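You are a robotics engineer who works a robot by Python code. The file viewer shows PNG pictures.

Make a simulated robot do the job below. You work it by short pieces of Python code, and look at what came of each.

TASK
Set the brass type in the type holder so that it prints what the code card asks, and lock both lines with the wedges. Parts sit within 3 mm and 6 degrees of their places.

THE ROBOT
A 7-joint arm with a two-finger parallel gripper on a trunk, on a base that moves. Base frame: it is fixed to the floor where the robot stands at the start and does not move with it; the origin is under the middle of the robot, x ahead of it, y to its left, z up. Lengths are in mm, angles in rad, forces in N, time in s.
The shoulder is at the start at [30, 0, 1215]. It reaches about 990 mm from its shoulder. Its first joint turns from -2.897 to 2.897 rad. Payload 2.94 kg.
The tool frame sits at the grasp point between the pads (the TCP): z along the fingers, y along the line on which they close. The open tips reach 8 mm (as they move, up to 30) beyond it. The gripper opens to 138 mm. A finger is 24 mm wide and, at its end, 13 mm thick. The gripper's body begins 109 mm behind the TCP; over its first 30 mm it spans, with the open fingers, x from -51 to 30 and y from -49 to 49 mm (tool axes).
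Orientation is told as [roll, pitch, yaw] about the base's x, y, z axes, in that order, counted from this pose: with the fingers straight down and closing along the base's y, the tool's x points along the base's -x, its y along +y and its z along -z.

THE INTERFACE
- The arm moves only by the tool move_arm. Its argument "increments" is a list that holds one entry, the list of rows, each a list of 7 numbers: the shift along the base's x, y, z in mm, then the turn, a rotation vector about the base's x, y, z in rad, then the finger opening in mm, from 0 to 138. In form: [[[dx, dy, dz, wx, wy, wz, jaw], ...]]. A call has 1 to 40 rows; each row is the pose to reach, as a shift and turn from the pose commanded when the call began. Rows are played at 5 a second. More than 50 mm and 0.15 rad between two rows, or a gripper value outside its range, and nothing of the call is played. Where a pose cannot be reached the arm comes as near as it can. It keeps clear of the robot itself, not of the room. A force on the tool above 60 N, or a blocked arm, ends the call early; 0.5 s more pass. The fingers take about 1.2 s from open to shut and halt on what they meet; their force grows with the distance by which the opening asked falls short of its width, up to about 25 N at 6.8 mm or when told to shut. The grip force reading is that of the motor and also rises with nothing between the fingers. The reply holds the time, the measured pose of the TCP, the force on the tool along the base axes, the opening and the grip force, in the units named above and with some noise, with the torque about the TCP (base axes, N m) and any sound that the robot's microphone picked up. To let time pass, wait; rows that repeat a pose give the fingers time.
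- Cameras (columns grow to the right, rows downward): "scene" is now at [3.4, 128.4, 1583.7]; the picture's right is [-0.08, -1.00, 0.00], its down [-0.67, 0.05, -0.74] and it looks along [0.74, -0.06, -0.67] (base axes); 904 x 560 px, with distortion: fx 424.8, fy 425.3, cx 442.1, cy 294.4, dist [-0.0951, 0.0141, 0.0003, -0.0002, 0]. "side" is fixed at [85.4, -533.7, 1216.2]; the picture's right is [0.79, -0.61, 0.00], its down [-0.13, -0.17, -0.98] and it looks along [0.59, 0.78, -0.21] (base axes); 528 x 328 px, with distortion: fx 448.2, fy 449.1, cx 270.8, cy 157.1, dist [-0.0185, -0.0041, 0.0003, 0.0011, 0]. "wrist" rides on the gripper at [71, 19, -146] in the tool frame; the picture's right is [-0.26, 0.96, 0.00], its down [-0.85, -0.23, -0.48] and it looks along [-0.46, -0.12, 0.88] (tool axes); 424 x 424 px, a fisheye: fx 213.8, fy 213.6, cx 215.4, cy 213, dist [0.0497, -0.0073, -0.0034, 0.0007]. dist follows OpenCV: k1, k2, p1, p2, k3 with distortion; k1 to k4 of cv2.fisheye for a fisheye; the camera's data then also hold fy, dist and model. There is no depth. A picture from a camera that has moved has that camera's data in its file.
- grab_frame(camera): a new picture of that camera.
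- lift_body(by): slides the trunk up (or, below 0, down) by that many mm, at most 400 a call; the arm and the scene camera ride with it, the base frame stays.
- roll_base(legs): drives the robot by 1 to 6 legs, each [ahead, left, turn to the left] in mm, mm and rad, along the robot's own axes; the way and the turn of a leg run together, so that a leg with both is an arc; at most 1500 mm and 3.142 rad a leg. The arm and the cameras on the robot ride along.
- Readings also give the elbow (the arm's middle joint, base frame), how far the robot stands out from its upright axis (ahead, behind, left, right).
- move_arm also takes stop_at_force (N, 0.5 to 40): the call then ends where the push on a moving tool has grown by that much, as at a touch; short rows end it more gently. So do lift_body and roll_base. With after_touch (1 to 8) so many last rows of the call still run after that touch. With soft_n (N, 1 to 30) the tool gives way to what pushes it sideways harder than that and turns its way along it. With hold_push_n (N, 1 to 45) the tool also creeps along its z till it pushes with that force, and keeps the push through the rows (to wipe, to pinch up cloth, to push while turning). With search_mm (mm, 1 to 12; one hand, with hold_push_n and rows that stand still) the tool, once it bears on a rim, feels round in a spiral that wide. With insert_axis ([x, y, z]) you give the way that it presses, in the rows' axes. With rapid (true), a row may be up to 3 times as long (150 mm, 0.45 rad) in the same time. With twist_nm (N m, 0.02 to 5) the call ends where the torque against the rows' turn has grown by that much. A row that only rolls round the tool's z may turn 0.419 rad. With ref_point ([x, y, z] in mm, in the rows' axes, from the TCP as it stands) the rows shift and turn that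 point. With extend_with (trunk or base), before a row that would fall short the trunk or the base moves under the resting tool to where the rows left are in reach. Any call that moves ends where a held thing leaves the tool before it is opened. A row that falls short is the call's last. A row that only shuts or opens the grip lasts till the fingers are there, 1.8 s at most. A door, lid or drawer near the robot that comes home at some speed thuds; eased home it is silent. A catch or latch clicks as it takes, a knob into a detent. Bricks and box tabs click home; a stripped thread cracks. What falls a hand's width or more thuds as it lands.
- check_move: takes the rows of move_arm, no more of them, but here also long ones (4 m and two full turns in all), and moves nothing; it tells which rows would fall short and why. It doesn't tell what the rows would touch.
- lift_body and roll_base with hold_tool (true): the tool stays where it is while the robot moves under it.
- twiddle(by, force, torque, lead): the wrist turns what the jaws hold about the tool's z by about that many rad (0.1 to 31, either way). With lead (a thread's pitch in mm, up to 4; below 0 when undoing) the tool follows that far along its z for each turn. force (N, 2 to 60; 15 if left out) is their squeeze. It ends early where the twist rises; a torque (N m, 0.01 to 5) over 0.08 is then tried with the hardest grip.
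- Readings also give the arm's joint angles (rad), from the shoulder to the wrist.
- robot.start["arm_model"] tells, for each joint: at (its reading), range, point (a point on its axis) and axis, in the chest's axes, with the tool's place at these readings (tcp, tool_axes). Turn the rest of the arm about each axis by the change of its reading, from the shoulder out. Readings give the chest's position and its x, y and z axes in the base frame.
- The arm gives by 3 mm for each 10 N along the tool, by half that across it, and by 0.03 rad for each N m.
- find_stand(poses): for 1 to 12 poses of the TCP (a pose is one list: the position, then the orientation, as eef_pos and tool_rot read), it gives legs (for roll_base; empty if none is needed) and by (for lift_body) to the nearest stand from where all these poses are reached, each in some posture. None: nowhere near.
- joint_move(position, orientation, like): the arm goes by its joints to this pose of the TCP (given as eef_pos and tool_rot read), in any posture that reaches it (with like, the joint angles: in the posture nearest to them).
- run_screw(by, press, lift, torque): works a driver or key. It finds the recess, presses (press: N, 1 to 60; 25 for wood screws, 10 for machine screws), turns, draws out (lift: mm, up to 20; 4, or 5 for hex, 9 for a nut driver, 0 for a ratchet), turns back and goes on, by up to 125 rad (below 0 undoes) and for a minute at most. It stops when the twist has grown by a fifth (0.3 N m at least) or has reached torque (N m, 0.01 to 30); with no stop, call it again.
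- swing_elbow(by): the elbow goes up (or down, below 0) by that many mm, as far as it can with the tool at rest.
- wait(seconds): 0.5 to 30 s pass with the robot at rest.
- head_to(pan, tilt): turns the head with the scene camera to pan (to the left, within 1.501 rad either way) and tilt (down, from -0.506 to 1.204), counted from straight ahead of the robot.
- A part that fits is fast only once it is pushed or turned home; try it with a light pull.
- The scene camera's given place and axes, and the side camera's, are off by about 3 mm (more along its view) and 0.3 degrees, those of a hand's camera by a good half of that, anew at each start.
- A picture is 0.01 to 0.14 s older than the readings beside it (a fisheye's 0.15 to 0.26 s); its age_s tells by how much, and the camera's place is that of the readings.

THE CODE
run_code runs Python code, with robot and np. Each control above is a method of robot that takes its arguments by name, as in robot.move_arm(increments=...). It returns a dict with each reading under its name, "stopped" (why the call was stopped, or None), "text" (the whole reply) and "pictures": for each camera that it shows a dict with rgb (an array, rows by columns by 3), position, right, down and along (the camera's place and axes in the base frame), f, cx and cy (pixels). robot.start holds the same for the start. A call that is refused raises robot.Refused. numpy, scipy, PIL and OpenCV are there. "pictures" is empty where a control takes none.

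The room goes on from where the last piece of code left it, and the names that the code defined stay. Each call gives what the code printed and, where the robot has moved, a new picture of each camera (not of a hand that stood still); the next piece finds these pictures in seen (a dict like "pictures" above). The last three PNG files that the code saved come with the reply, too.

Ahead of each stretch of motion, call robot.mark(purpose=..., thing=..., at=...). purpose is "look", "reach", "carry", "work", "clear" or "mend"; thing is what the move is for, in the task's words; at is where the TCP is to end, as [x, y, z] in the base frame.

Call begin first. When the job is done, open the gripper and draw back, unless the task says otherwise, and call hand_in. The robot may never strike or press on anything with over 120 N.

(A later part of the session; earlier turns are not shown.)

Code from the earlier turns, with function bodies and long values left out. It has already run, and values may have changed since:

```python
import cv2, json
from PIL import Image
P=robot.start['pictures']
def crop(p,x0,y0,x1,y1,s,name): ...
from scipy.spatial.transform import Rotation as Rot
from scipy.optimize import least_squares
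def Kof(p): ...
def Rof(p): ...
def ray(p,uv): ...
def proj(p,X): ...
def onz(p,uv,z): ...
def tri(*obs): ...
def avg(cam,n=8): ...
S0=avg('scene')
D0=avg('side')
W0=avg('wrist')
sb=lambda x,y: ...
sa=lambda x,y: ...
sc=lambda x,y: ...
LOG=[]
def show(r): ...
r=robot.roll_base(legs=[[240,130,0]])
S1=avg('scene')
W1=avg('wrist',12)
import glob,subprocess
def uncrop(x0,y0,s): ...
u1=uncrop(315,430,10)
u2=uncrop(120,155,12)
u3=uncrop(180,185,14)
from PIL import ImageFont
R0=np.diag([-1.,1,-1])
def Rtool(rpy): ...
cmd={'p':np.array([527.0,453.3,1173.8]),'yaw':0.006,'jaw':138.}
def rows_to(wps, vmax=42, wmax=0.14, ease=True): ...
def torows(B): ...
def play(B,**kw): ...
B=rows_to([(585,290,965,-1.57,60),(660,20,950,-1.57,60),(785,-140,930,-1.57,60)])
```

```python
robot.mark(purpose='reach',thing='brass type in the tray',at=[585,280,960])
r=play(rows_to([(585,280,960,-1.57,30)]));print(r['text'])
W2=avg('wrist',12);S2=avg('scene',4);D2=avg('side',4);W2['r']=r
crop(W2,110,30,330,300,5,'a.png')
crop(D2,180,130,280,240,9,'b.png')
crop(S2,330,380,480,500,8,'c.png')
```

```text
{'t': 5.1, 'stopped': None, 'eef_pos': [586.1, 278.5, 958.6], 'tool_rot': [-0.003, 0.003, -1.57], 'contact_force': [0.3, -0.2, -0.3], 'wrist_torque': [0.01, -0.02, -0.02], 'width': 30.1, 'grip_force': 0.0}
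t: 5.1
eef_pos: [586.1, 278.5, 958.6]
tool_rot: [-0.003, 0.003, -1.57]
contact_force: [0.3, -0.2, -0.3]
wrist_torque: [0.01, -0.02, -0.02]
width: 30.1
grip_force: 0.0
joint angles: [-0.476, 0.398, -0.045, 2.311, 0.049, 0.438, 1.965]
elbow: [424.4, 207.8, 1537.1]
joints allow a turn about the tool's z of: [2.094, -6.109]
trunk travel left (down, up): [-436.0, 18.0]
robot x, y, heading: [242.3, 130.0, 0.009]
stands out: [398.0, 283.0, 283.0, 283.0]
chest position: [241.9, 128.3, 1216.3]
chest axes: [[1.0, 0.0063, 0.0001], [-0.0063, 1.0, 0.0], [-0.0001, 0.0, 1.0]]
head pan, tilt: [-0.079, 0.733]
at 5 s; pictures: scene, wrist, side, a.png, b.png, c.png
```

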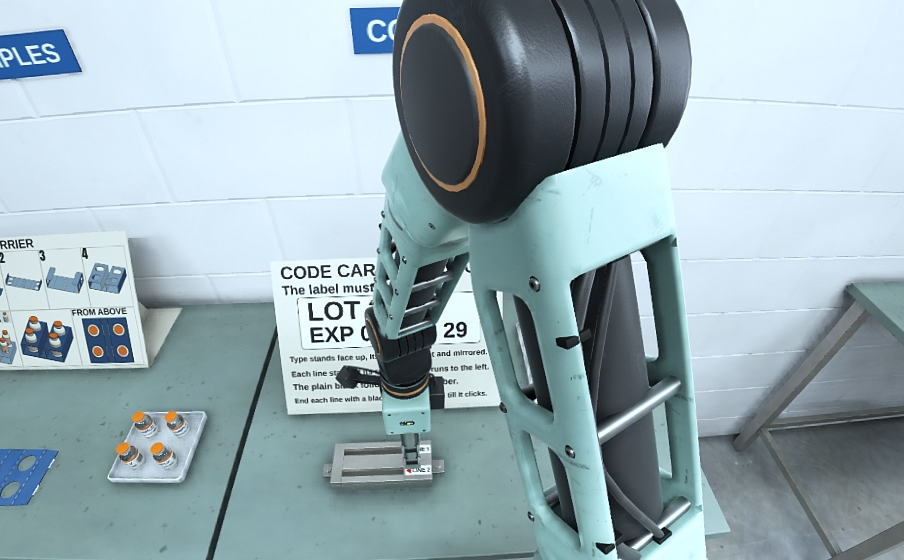

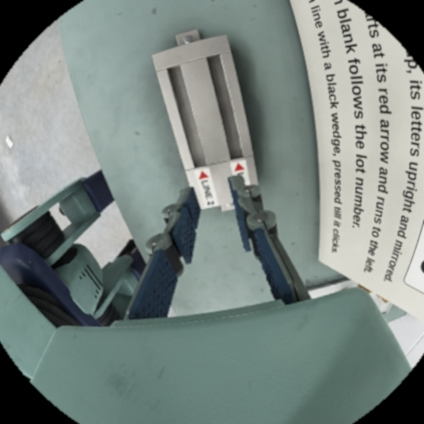

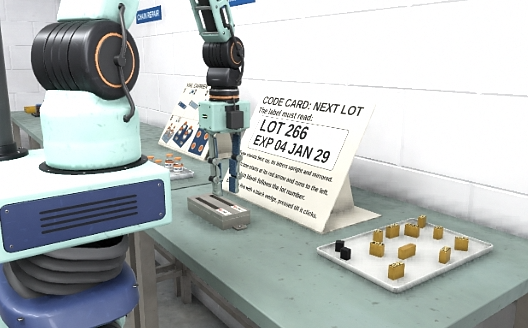

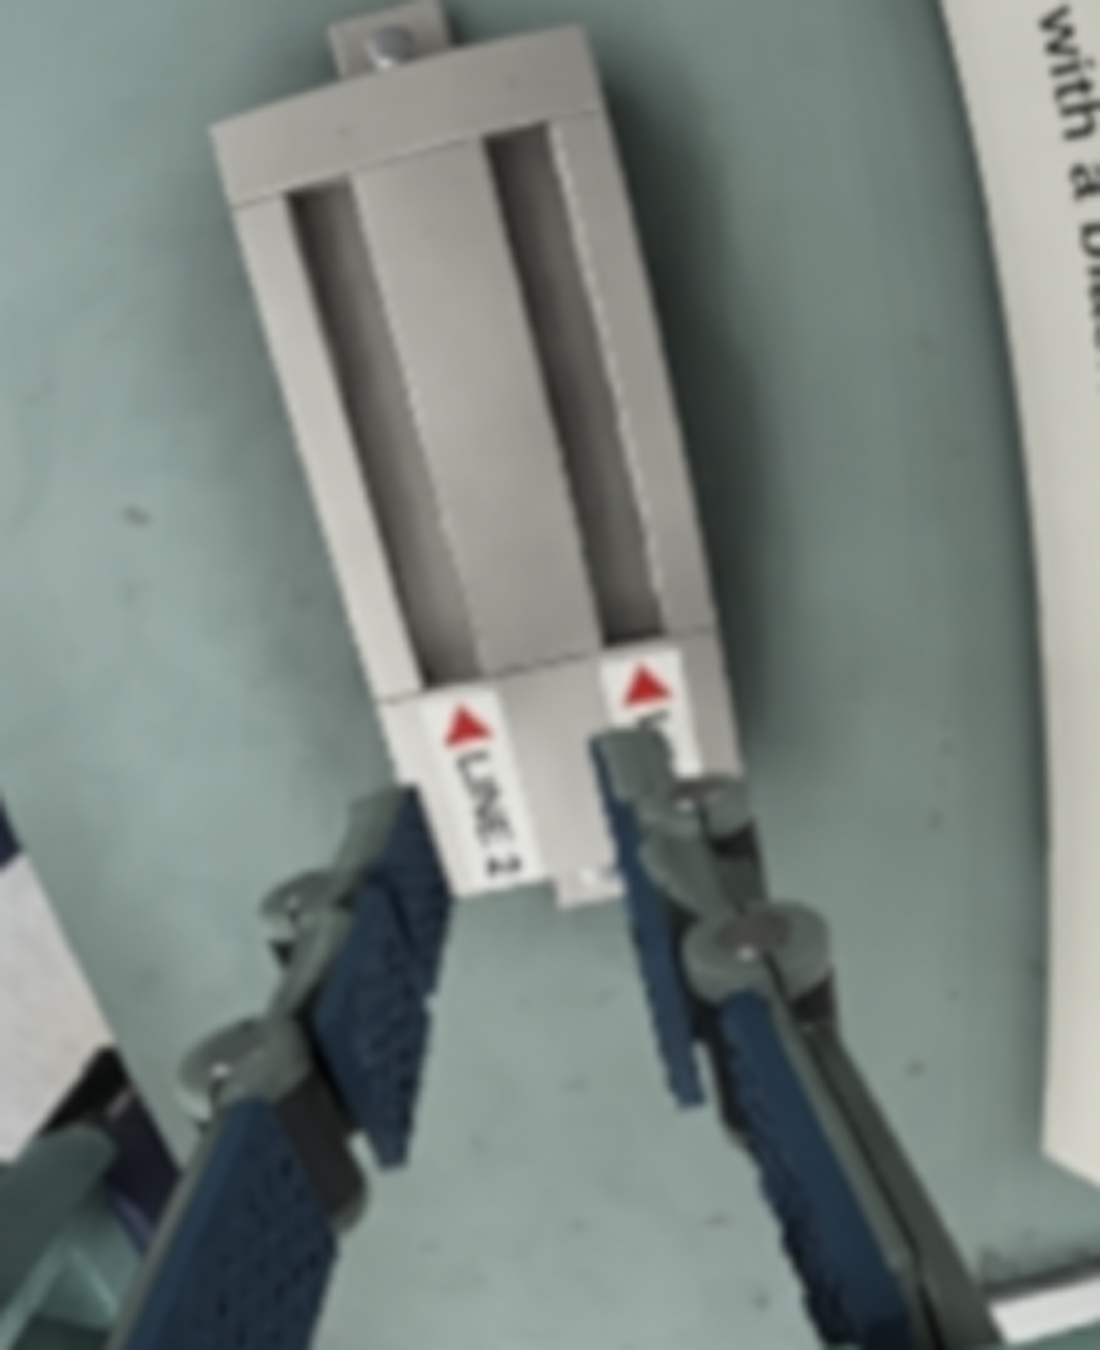

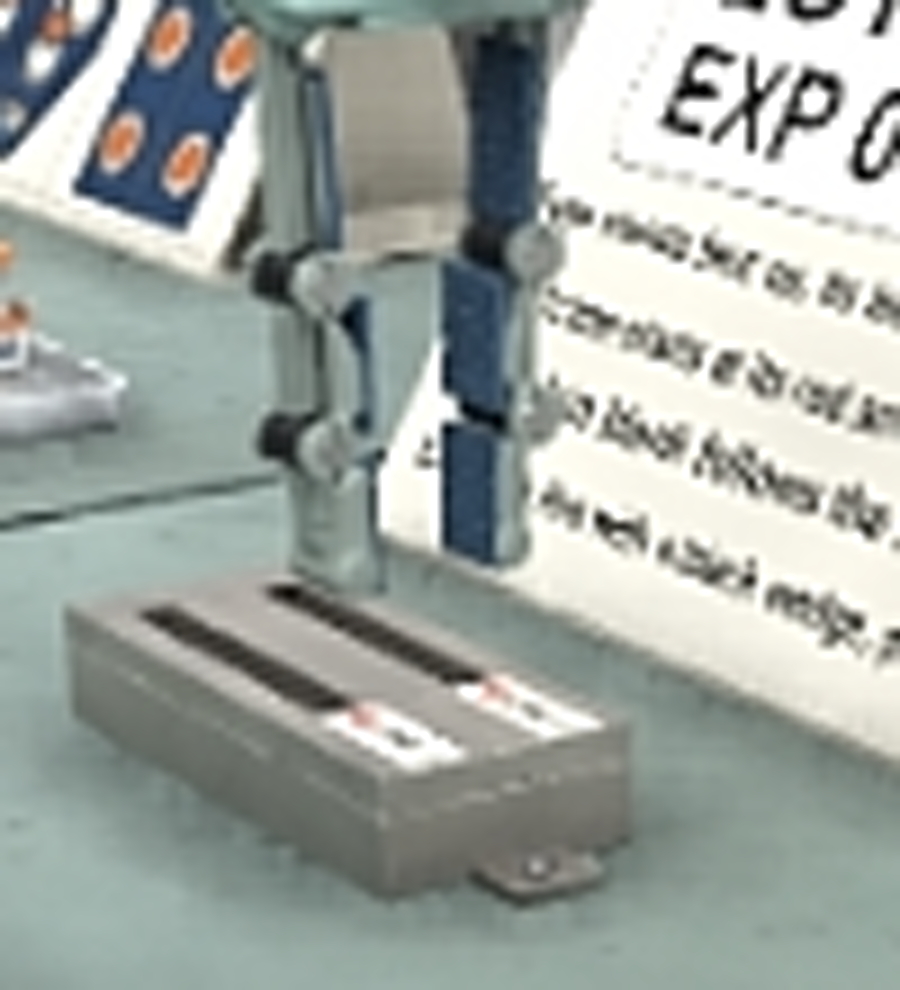

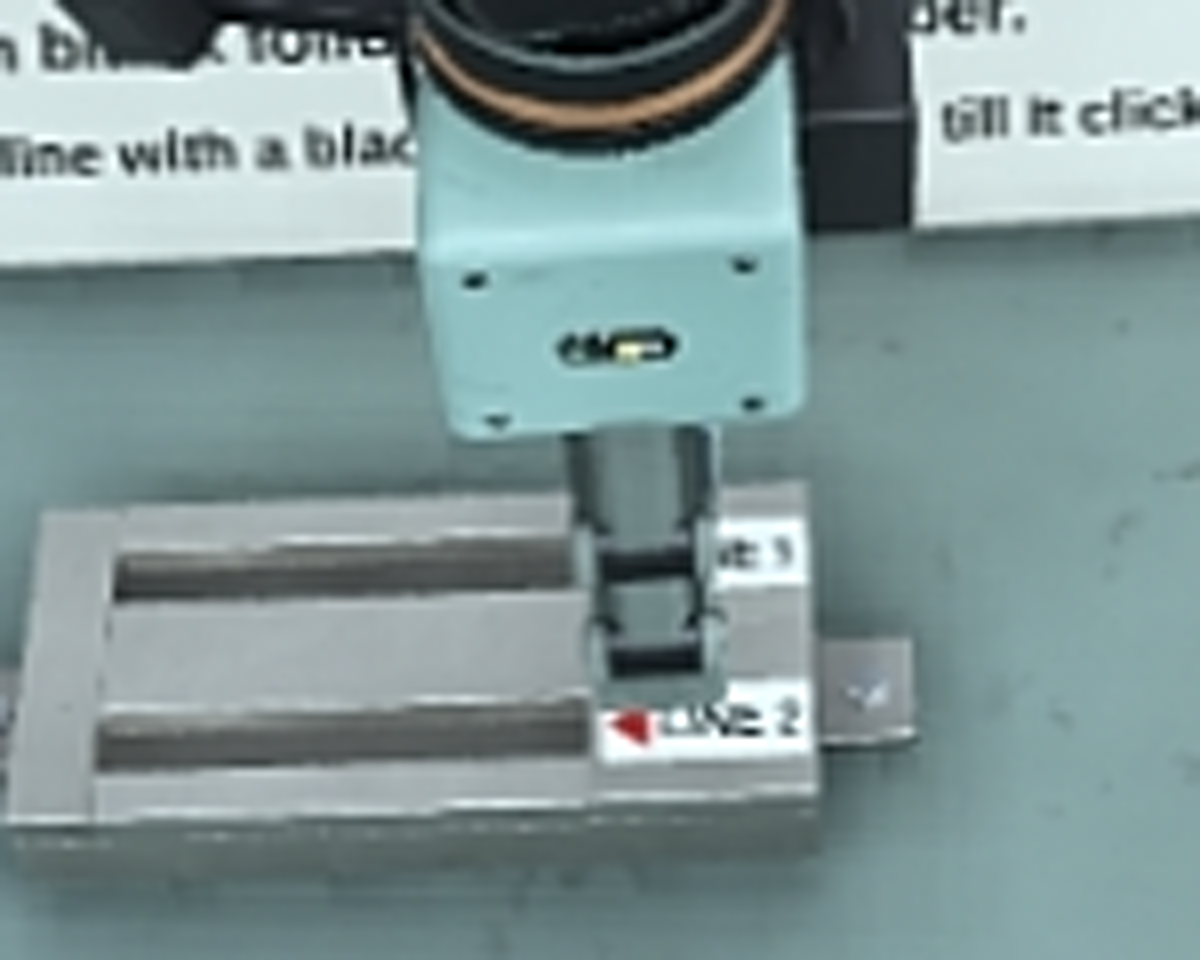

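```python
W0['r']=robot.start;W1['r']=LOG[0]
for W in (W0,W1,W2):
    Rt=Rtool(W['r']['tool_rot']); print(W['position'],(Rt.T@(W['position']-W['r']['eef_pos'])).round(2),(Rof(W)@Rt).round(4).ravel())
print(S2['position'],S2['along'],S1['position'],S1['along'])
crop(W2,170,145,270,225,14,'a.png')
crop(W2,140,25,250,100,12,'b.png')
crop(W0,80,160,370,280,5,'c.png')
```

```text
[ 216.1  342.2 1320.1] [  71.95   20.05 -145.49] [-0.2619  0.9651 -0.002  -0.8492 -0.2314 -0.4747 -0.4586 -0.1226  0.8802]
[ 455.5  472.  1320. ] [  71.99   18.73 -146.3 ] [-0.2616  0.9652  0.001  -0.8484 -0.2294 -0.4771 -0.4603 -0.1257  0.8788]
[ 605.8  349.4 1105.6] [  71.32   19.32 -146.85] [-0.2619  0.9651 -0.     -0.8478 -0.2301 -0.4778 -0.4611 -0.1251  0.8785]
[ 244.3  257.2 1583.7] [ 0.7412 -0.0538 -0.6691] [ 243.3  256.5 1583.8] [ 0.7414 -0.0537 -0.6689]
at 5 s; pictures: a.png, b.png, c.png
```

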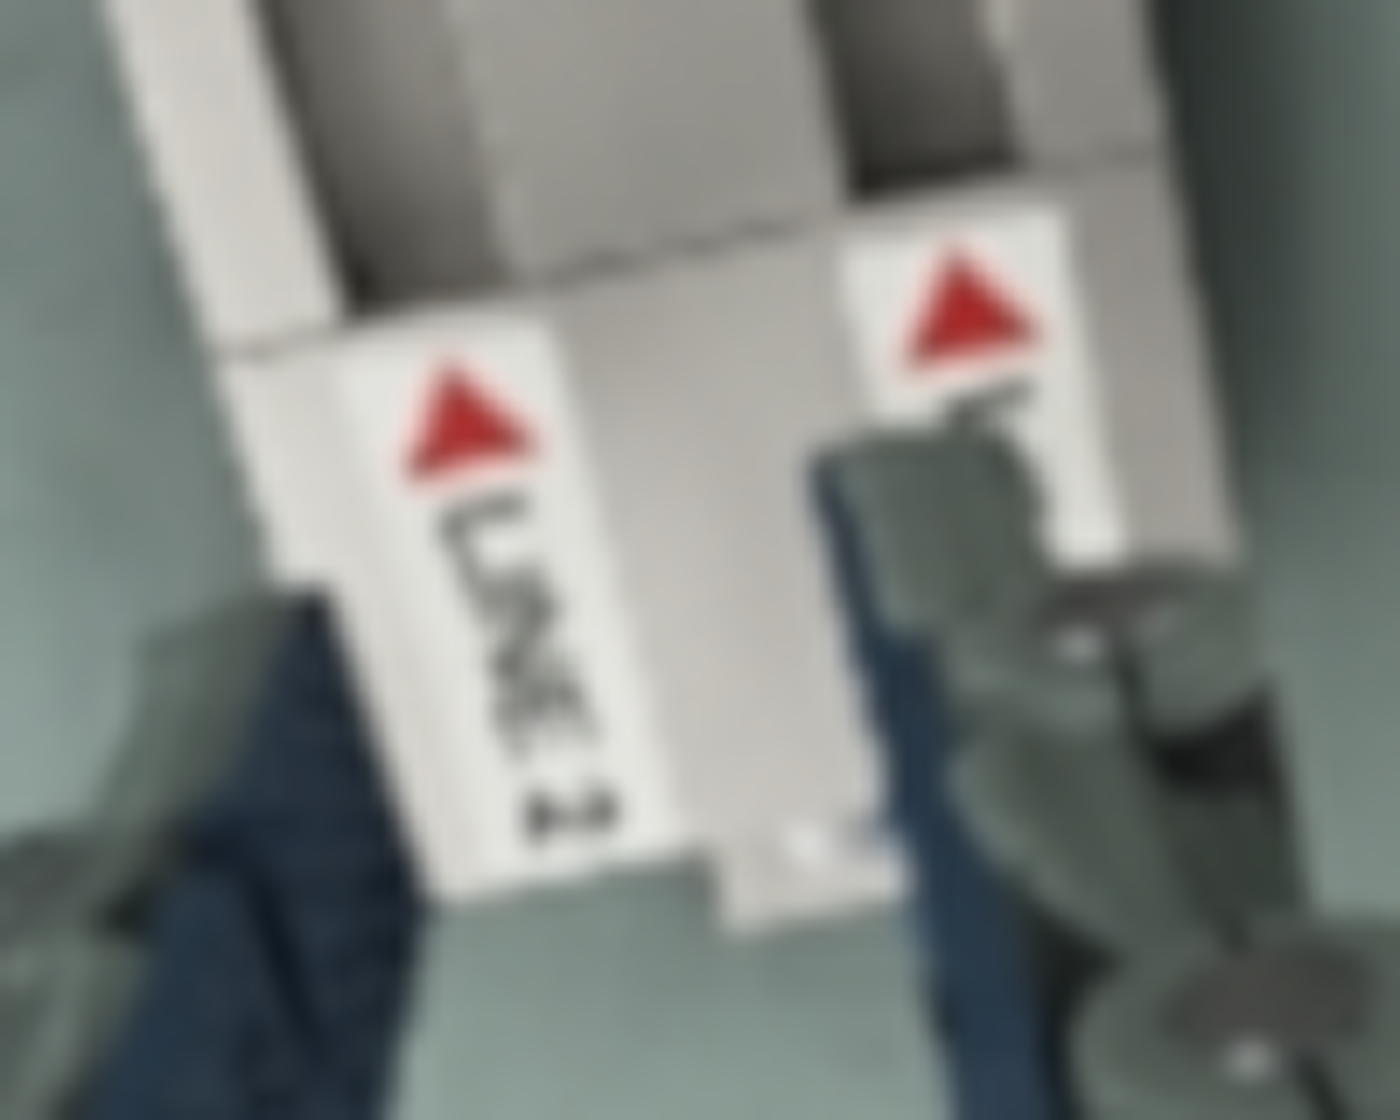

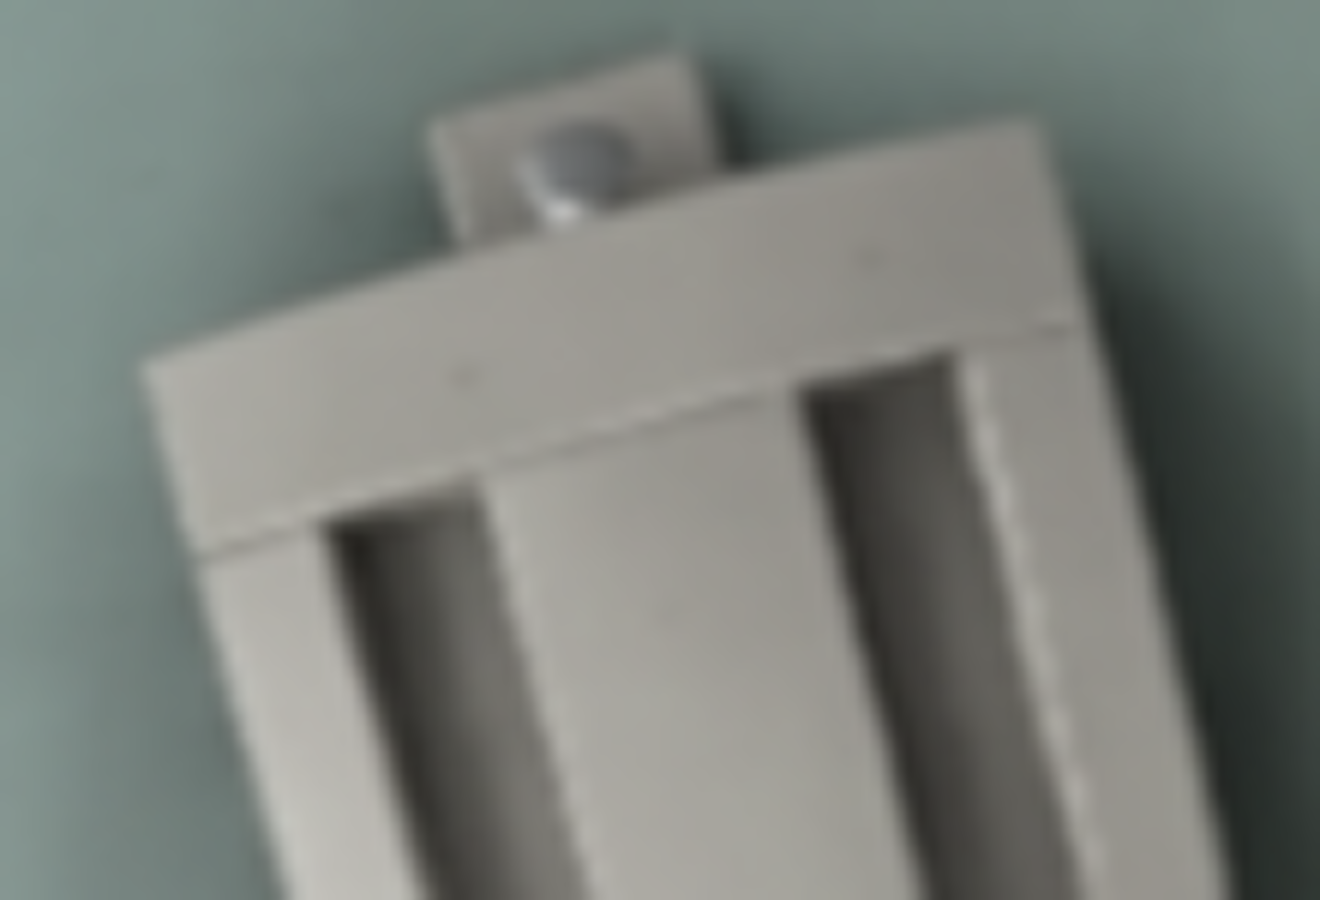

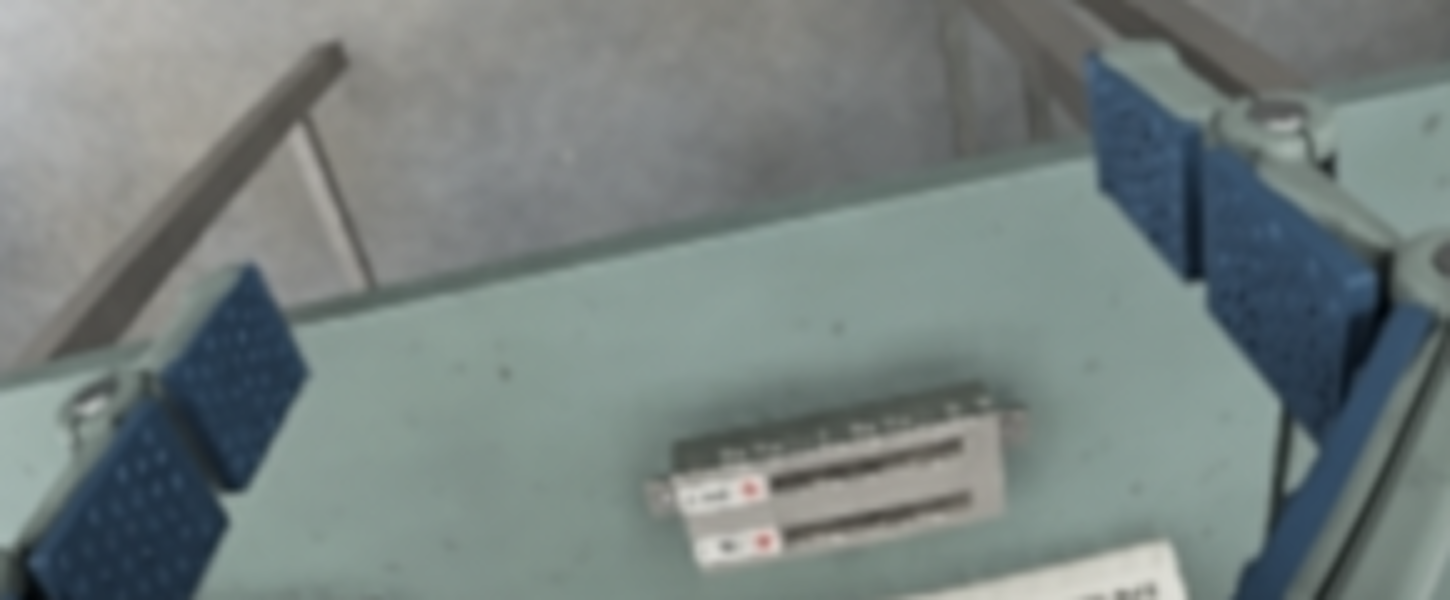

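```python
def g(p): return cv2.cvtColor(p['f32'],cv2.COLOR_RGB2GRAY)
def shift(a,b,box):
    x0,y0,x1,y1=box; M=np.eye(2,3,dtype=np.float32)
    cc,M=cv2.findTransformECC(g(a)[y0:y1,x0:x1],g(b)[y0:y1,x0:x1],M,cv2.MOTION_TRANSLATION,(3,100,1e-6),None,3); return M[:,2].round(2)
print('scene shift',shift(S1,S2,(95,400,220,495)),proj(S2,[600,720,870])-proj(S1,[600,720,870]))
for W in (W0,W1,W2): print(W['right'],W['down'],W['along'])
# nominal camera-in-tool
CT=np.mean([Rtool(W['r']['tool_rot']).T@(W['position']-W['r']['eef_pos']) for W in (W0,W1,W2)],0); CT=np.array([71.4,19.3,-146.3])
RC=Rot.from_matrix([Rof(W)@Rtool(W['r']['tool_rot']) for W in (W0,W1,W2)]).mean().as_matrix()
def toolpose(W):
    Rt=Rof(W).T@RC; return W['position']-Rt@CT,Rt
for W in (W0,W1,W2):
    p,Rt=toolpose(W); print(p.round(1),Rot.from_matrix(Rt@R0).as_euler('xyz').round(4))
def corr(p,d):
    q=dict(p); R=Rof(p); q['position']=p['position']+R.T@d[:3]; R2=Rot.from_rotvec(d[3:]).as_matrix()@R
    q['right'],q['down'],q['along']=R2; return q
ua=uncrop(170,145,14);ub=uncrop(140,25,12);uc=uncrop(80,160,5);u0=uncrop(195,225,10);ud=uncrop(180,130,9);us=uncrop(330,380,8)
OBS=[]
for n,a,b,c,w0 in [('NR',(1170,492),(105,342),(598,438),(188,300)),('FR',(1155,100),(245,680),(980,350),(255,500)),('FL',(200,138),(1088,488),(465,100),(865,375)),('NL',(150,528),(990,105),(103,170),(843,172)),
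  ('1s',(884,197),(440,550),(728,290),(418,428)),('1e',(291,219),(962,418),(440,145),(793,345)),('2s',(883,404),(372,362),(515,330),(390,320)),('2e',(268,428),(912,230),(243,180),(778,238))]:
    OBS+=[('s',S1,n,u1(*a)),('w',W1,n,u2(*b)),('d',D0,n,u3(*c)),('w',W0,n,u0(*w0))]
OBS+=[('w',W2,'NL',ub(140,365)),('w',W2,'FL',ub(1042,115)),('w',W2,'2e',ub(402,502)),('w',W2,'1e',ub(878,372)),('w',W2,'2s',ua(432,306)),('w',W2,'1s',ua(938,189))]
OBS+=[('s',S0,'NR',sa(662,922)),('s',S0,'FR',sa(665,792))]
def redc(p,uv,h=6):
    x,y=int(round(uv[0])),int(round(uv[1])); c=p['f32'][y-h:y+h+1,x-h:x+h+1]; w=np.clip(c[...,0]-(c[...,1]+c[...,2])/2-10,0,None)
    Y,X=np.mgrid[y-h:y+h+1,x-h:x+h+1]; return ((w*X).sum()/w.sum(),(w*Y).sum()/w.sum())
for c,p,a1,a2 in [('s',S0,sa(575,822),sa(565,892)),('s',S1,u1(940,192),u1(935,400)),('w',W0,u0(378,433),u0(348,330)),('w',W1,u2(385,562),u2(316,378)),('w',W2,ua(968,315),ua(468,430)),('d',D0,u3(770,303),u3(565,345))]:
    OBS+=[(c,p,'a1',redc(p,a1,7 if p is W2 else 4)),(c,p,'a2',redc(p,a2,7 if p is W2 else 4))]
# finger corners: (cam, picture, wrist view for pose, tool xy, which z)
FO=[('w',W2,W2,(12,-15.05),'c',ua(325,582)),('w',W2,W2,(12,15.05),'c',ua(803,450)),('w',W2,W2,(-12,-15.05),'c',ua(428,905)),
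    ('w',W0,W0,(12,-69.1),'o',uc(254,262)),('w',W0,W0,(-12,-69.1),'o',uc(311,373)),('w',W0,W0,(12,69.1),'o',uc(1087,52)),('w',W0,W0,(-12,69.1),'o',uc(1098,185)),
    ('d',D2,W2,(-12,15.05),'c',ud(488,567)),('d',D2,W2,(12,15.05),'c',ud(442,545)),('d',D2,W2,(-12,-15.05),'c',ud(385,590))]
names=sorted({o[2] for o in OBS})
def unpack(x):
    D={'w':x[0:6],'s':x[6:12],'d':x[12:18]}; tz={'c':x[18],'o':x[19]}; X={n:x[20+3*i:23+3*i] for i,n in enumerate(names)}; return D,tz,X
def res(x,v=False):
    D,tz,X=unpack(x); out=[]
    for c,p,n,uv in OBS:
        e=proj(corr(p,D[c]),X[n])[0]-uv; out+=list(e/0.4)
        if v and abs(e).max()>.7: print(c,n,e.round(2))
    for c,p,W,xy,k,uv in FO:
        t,Rt=toolpose(W); e=proj(corr(p,D[c]),t+Rt@np.array([*xy,tz[k]]))[0]-uv; out+=list(e/0.4)
        if v: print('f',c,xy,e.round(2))
    out+=list(D['w']/np.array([1.8,1.8,2.5,.003,.003,.003]))+list(D['s']/np.array([3,3,5,.005,.005,.005]))+list(D['d']/np.array([3,3,5,.005,.005,.005]))+[(tz['o']-8)/.5,(tz['c']-29.5)/1.]
    return np.array(out)
x0=np.r_[np.zeros(18),29.5,8,np.concatenate([tri(*[(o[1],o[3]) for o in OBS if o[2]==n])[0] for n in names])]
s=least_squares(res,x0,x_scale='jac'); D,tz,X=unpack(s.x); res(s.x,True)
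sd=np.sqrt(np.diag(np.linalg.inv(s.jac.T@s.jac)))
np.set_printoptions(suppress=True,precision=4,linewidth=160)
print(s.cost,len(s.fun),D,tz,sd[:23]);[print(n,X[n].round(1)) for n in names]
```

```text
scene shift [-0.02  0.19] [[0.06325981 0.26450544]]
[0.2619 0.9651 0.0013] [ 0.8487 -0.2309  0.4758] [ 0.4594 -0.1234 -0.8796]
[ 0.2558  0.9667 -0.001 ] [ 0.8497 -0.2243  0.4771] [ 0.461  -0.1229 -0.8788]
[ 0.9653 -0.2611 -0.0037] [-0.228  -0.8494  0.4759] [-0.1274 -0.4586 -0.8795]
[ 287.4  323.1 1173.7] [ 0.0012  0.0006 -0.0001]
[ 527.1  452.9 1173.8] [-0.0015 -0.0003  0.0062]
[586.  278.2 959.3] [-0.0037  0.0017 -1.5701]
d 2s [1.11 0.07]
s NR [-0.95  0.2 ]
f w (12, -15.05) [ 0.24 -0.57]
f w (12, 15.05) [-0.08  0.11]
f w (-12, -15.05) [0.95 0.07]
f w (12, -69.1) [-0.04 -0.44]
f w (-12, -69.1) [0.1  0.34]
f w (12, 69.1) [-0.49 -0.45]
f w (-12, 69.1) [0.25 0.61]
f d (-12, 15.05) [-0.08 -0.02]
f d (12, 15.05) [-0.79 -0.09]
f d (-12, -15.05) [-0.33 -0.26]
39.51193518426559 144 {'w': array([ 1.746 , -1.7147,  2.3374,  0.0015,  0.0004, -0.0011]), 's': array([ 2.173 ,  0.4926,  2.6591, -0.0021, -0.0035, -0.    ]), 'd': array([ 0.8839,  0.1606, -0.4401,  0.0023, -0.0037,  0.0074])} {'c': np.float64(28.98683415561128), 'o': np.float64(7.951958546809786)} [0.2747 0.3226 0.5227 0.0011 0.001  0.0012 2.1874 2.2633 1.6697 0.0027 0.0024 0.0025 2.3224 2.4648 4.3538 0.0025 0.0023 0.0042 0.5892 0.4481 0.3812 0.4207
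 1.0705]
1e [617.1 396.8 889.6]
1s [613.8 294.  891.6]
2e [579.2 397.8 889.6]
2s [575.8 295.  891.2]
FL [634.6 414.7 889.7]
FR [629.1 245.5 891.5]
NL [562.4 416.5 889.3]
NR [557.7 245.8 890.3]
a1 [613.6 283.9 891.5]
a2 [575.7 285.  891.6]
at 5 s; pictures: none, as the robot has not moved
```

```python
DW=D['w'].copy();DS=D['s'].copy();DD=D['d'].copy()
robot.mark(purpose='look',thing='brass type in the tray',at=[772,-140,933])
r=play(rows_to([(772,-140,933,-1.57,30)]))
def snap(n=16):
    W=avg('wrist',n);W['r']=LOG[-1];del W['all'];p,Rt=toolpose(W);print('tool',p.round(2),Rot.from_matrix(Rt@R0).as_euler('xyz').round(4),'cmd',cmd);return W
W3=snap(30);D3=avg('side',4)
crop(W3,50,10,350,250,5,'a.png')
```

```text
{'t': 8.2, 'stopped': None, 'eef_pos': [774.1, -140.0, 931.6], 'tool_rot': [-0.004, 0.002, -1.567], 'contact_force': [0.2, -0.8, 0.3], 'wrist_torque': [0.0, -0.01, 0.01], 'width': 30.1, 'grip_force': 0.1}
tool [ 772.99 -139.45  932.4 ] [-0.0048  0.0041 -1.5681] cmd {'p': array([ 772., -140.,  933.]), 'yaw': np.float64(-1.57), 'jaw': np.float64(30.0)}
at 8 s; pictures: scene, wrist, side, a.png
```

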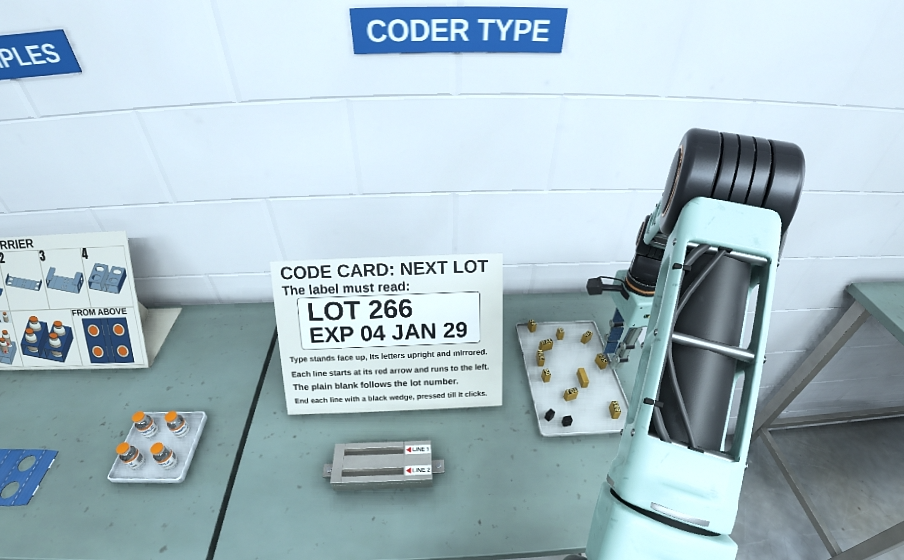

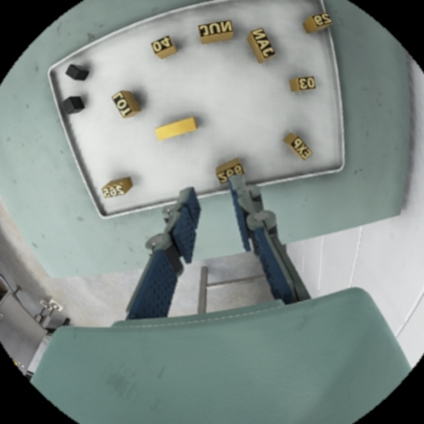

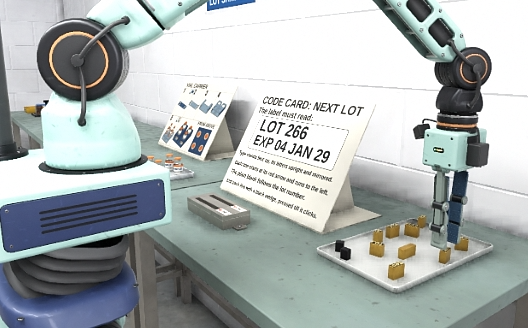

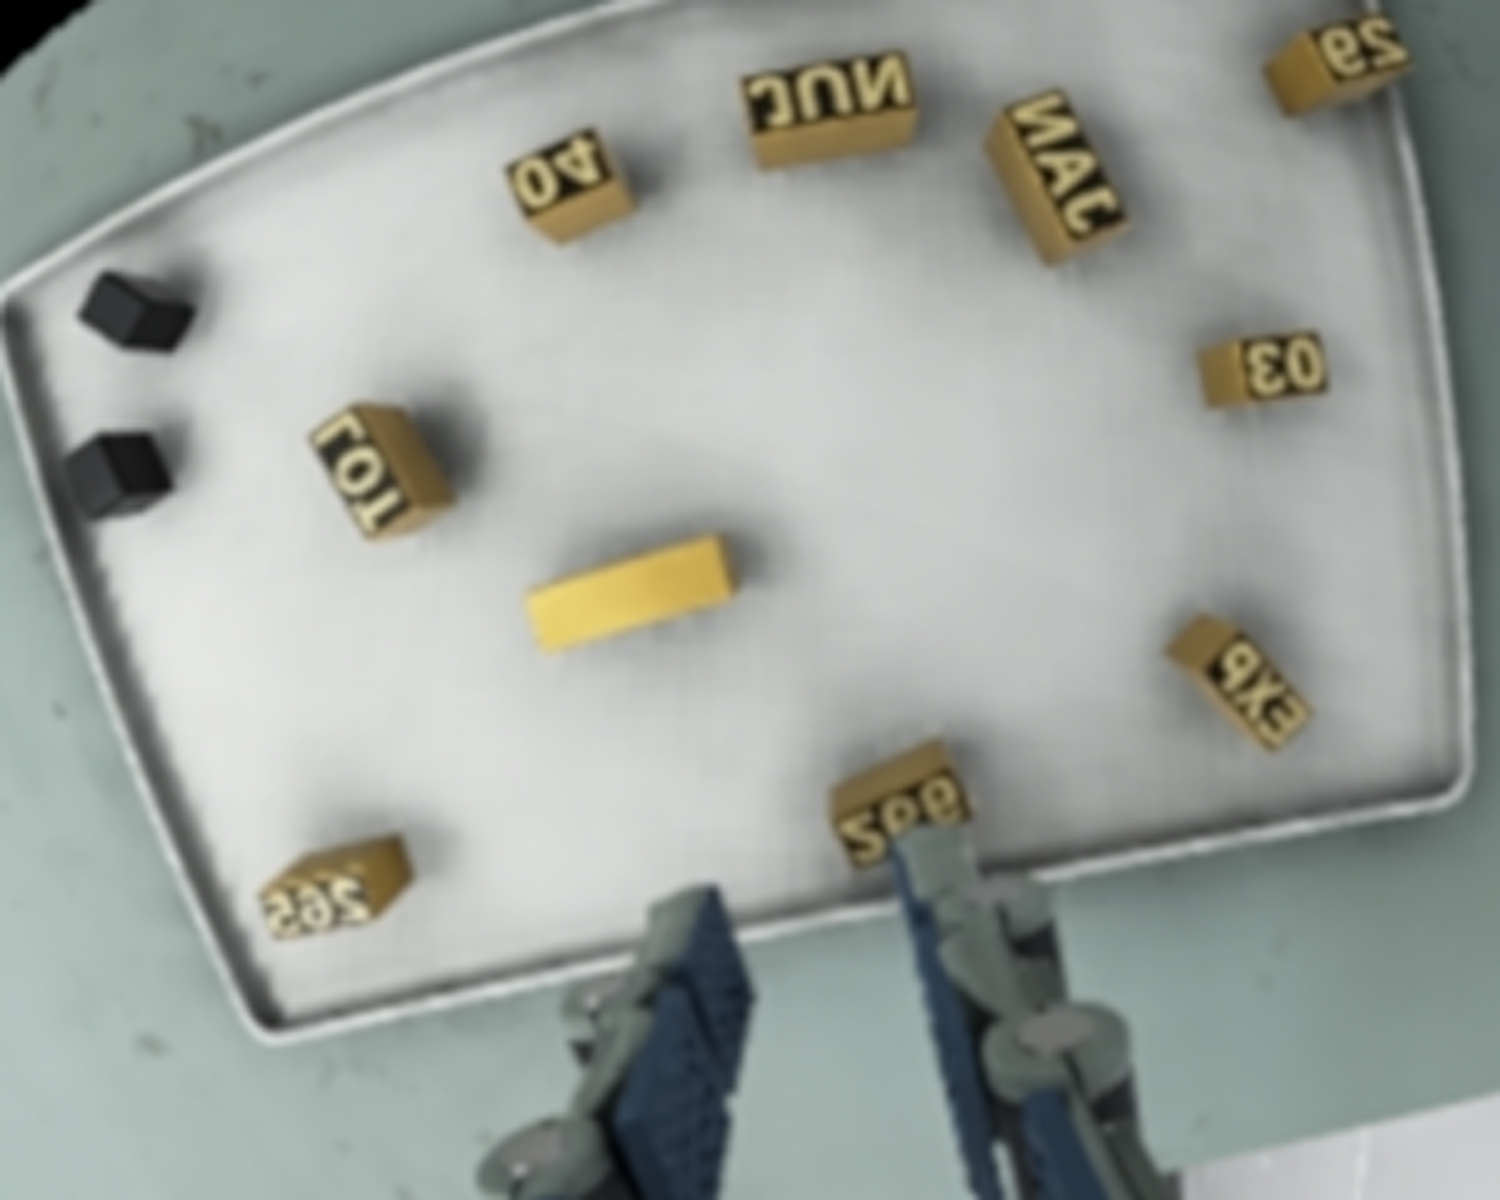

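```python
u5=uncrop(50,10,5)
W3c=corr(W3,DW);S3=avg('scene',4)
# corners: start-end pair first (the end with the first character), then the other end
COR={'LOT':[(308,435),(355,403),(420,505),(372,540)],'04':[(528,218),(503,165),(592,127),(618,178)],'JUN':[(754,135),(740,78),(905,50),(917,105)],
'JAN':[(1130,222),(1076,245),(1003,108),(1057,90)],'29':[(1390,17),(1412,62),(1332,78),(1310,28)],'03':[(1318,330),(1329,388),(1250,398),(1240,340)],
'EXP':[(1313,715),(1275,750),(1201,668),(1240,633)],'266':[(853,868),(833,818),(955,770),(973,820)],'265':[(355,872),(372,918),(275,942),(258,895)],'blank':[(546,655),(524,595),(715,535),(732,595)],
'w1':[(120,333),(80,312),(107,270),(148,290)],'w2':[(135,495),(95,520),(65,455),(105,433)]}
PC={}
for k,c in COR.items():
    z=882.5 if k in('blank','w1','w2') else 887
    Q=onz(W3c,[u5(*q) for q in c],z); d=(Q[2]+Q[3]-Q[0]-Q[1])/2; w=(Q[1]+Q[2]-Q[0]-Q[3])/2
    PC[k]=[*Q.mean(0),np.arctan2(d[1],d[0])]; print(k,np.round(PC[k],2),np.linalg.norm(d).round(1),np.linalg.norm(w).round(1))
def rect(p,c,ex,ey,hw,hh,s=8):
    u,v=np.meshgrid(np.arange(-hw,hw,1/s)+.5/s,np.arange(-hh,hh,1/s)+.5/s)
    Q=np.array(c)+u[...,None]*np.array(ex)+v[...,None]*np.array(ey); m=proj(p,Q).astype(np.float32).reshape(*u.shape,2)
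    return np.clip(cv2.remap(p['f32'],m[...,0],m[...,1],cv2.INTER_CUBIC),0,255).astype(np.uint8)
def sharp(p,a=1.2,s=1.2):
    q=dict(p); q['f32']=p['f32']+a*(p['f32']-cv2.GaussianBlur(p['f32'],(0,0),s)); q['rgb']=np.clip(q['f32'],0,255).astype(np.uint8); return q
# reading direction d -> picture right; letters' up is d turned by -90 deg (d=+y, up=+x): this un-mirrors
T=[]
for k in list(COR)[:9]:
    x,y,z,a=PC[k]; d=np.array([np.cos(a),np.sin(a),0]); up=np.array([np.sin(a),-np.cos(a),0])
    T.append(rect(sharp(W3c),(x,y,z),d,-up,20,12,10))
Image.fromarray(np.vstack([np.hstack(T[i:i+3]) for i in (0,3,6)])).save('a.png')
Image.fromarray(rect(W3c,(785,-52,887),(0,-1,0),(-1,0,0),100,160,4)).save('b.png')
crop(D0,325,205,480,290,10,'c.png')
```

```text
LOT [716.28 -40.23 887.    -1.34] 22.9 10.9
04 [765.43  -2.7  887.     0.07] 16.2 10.8
JUN [811.38  -2.52 887.    -0.07] 27.1 10.6
JAN [845.98 -23.95 887.     1.8 ] 26.3 10.1
29 [905.61  -6.46 887.    -3.  ] 17.3 9.6
03 [876.01 -63.85 887.     3.14] 15.2 10.4
EXP [ 860.98 -121.76  887.      2.17] 22.0 9.9
266 [ 791.09 -130.48  887.      0.14] 24.1 10.4
265 [ 671.88 -115.21  887.      3.07] 24.2 10.5
blank [753.96 -77.65 882.5    0.  ] 36.0 11.4
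w1 [675.55  14.46 882.5    0.51] 10.0 11.5
w2 [660.07 -16.62 882.5    1.7 ] 15.1 11.0
at 8 s; pictures: a.png, b.png, c.png
```

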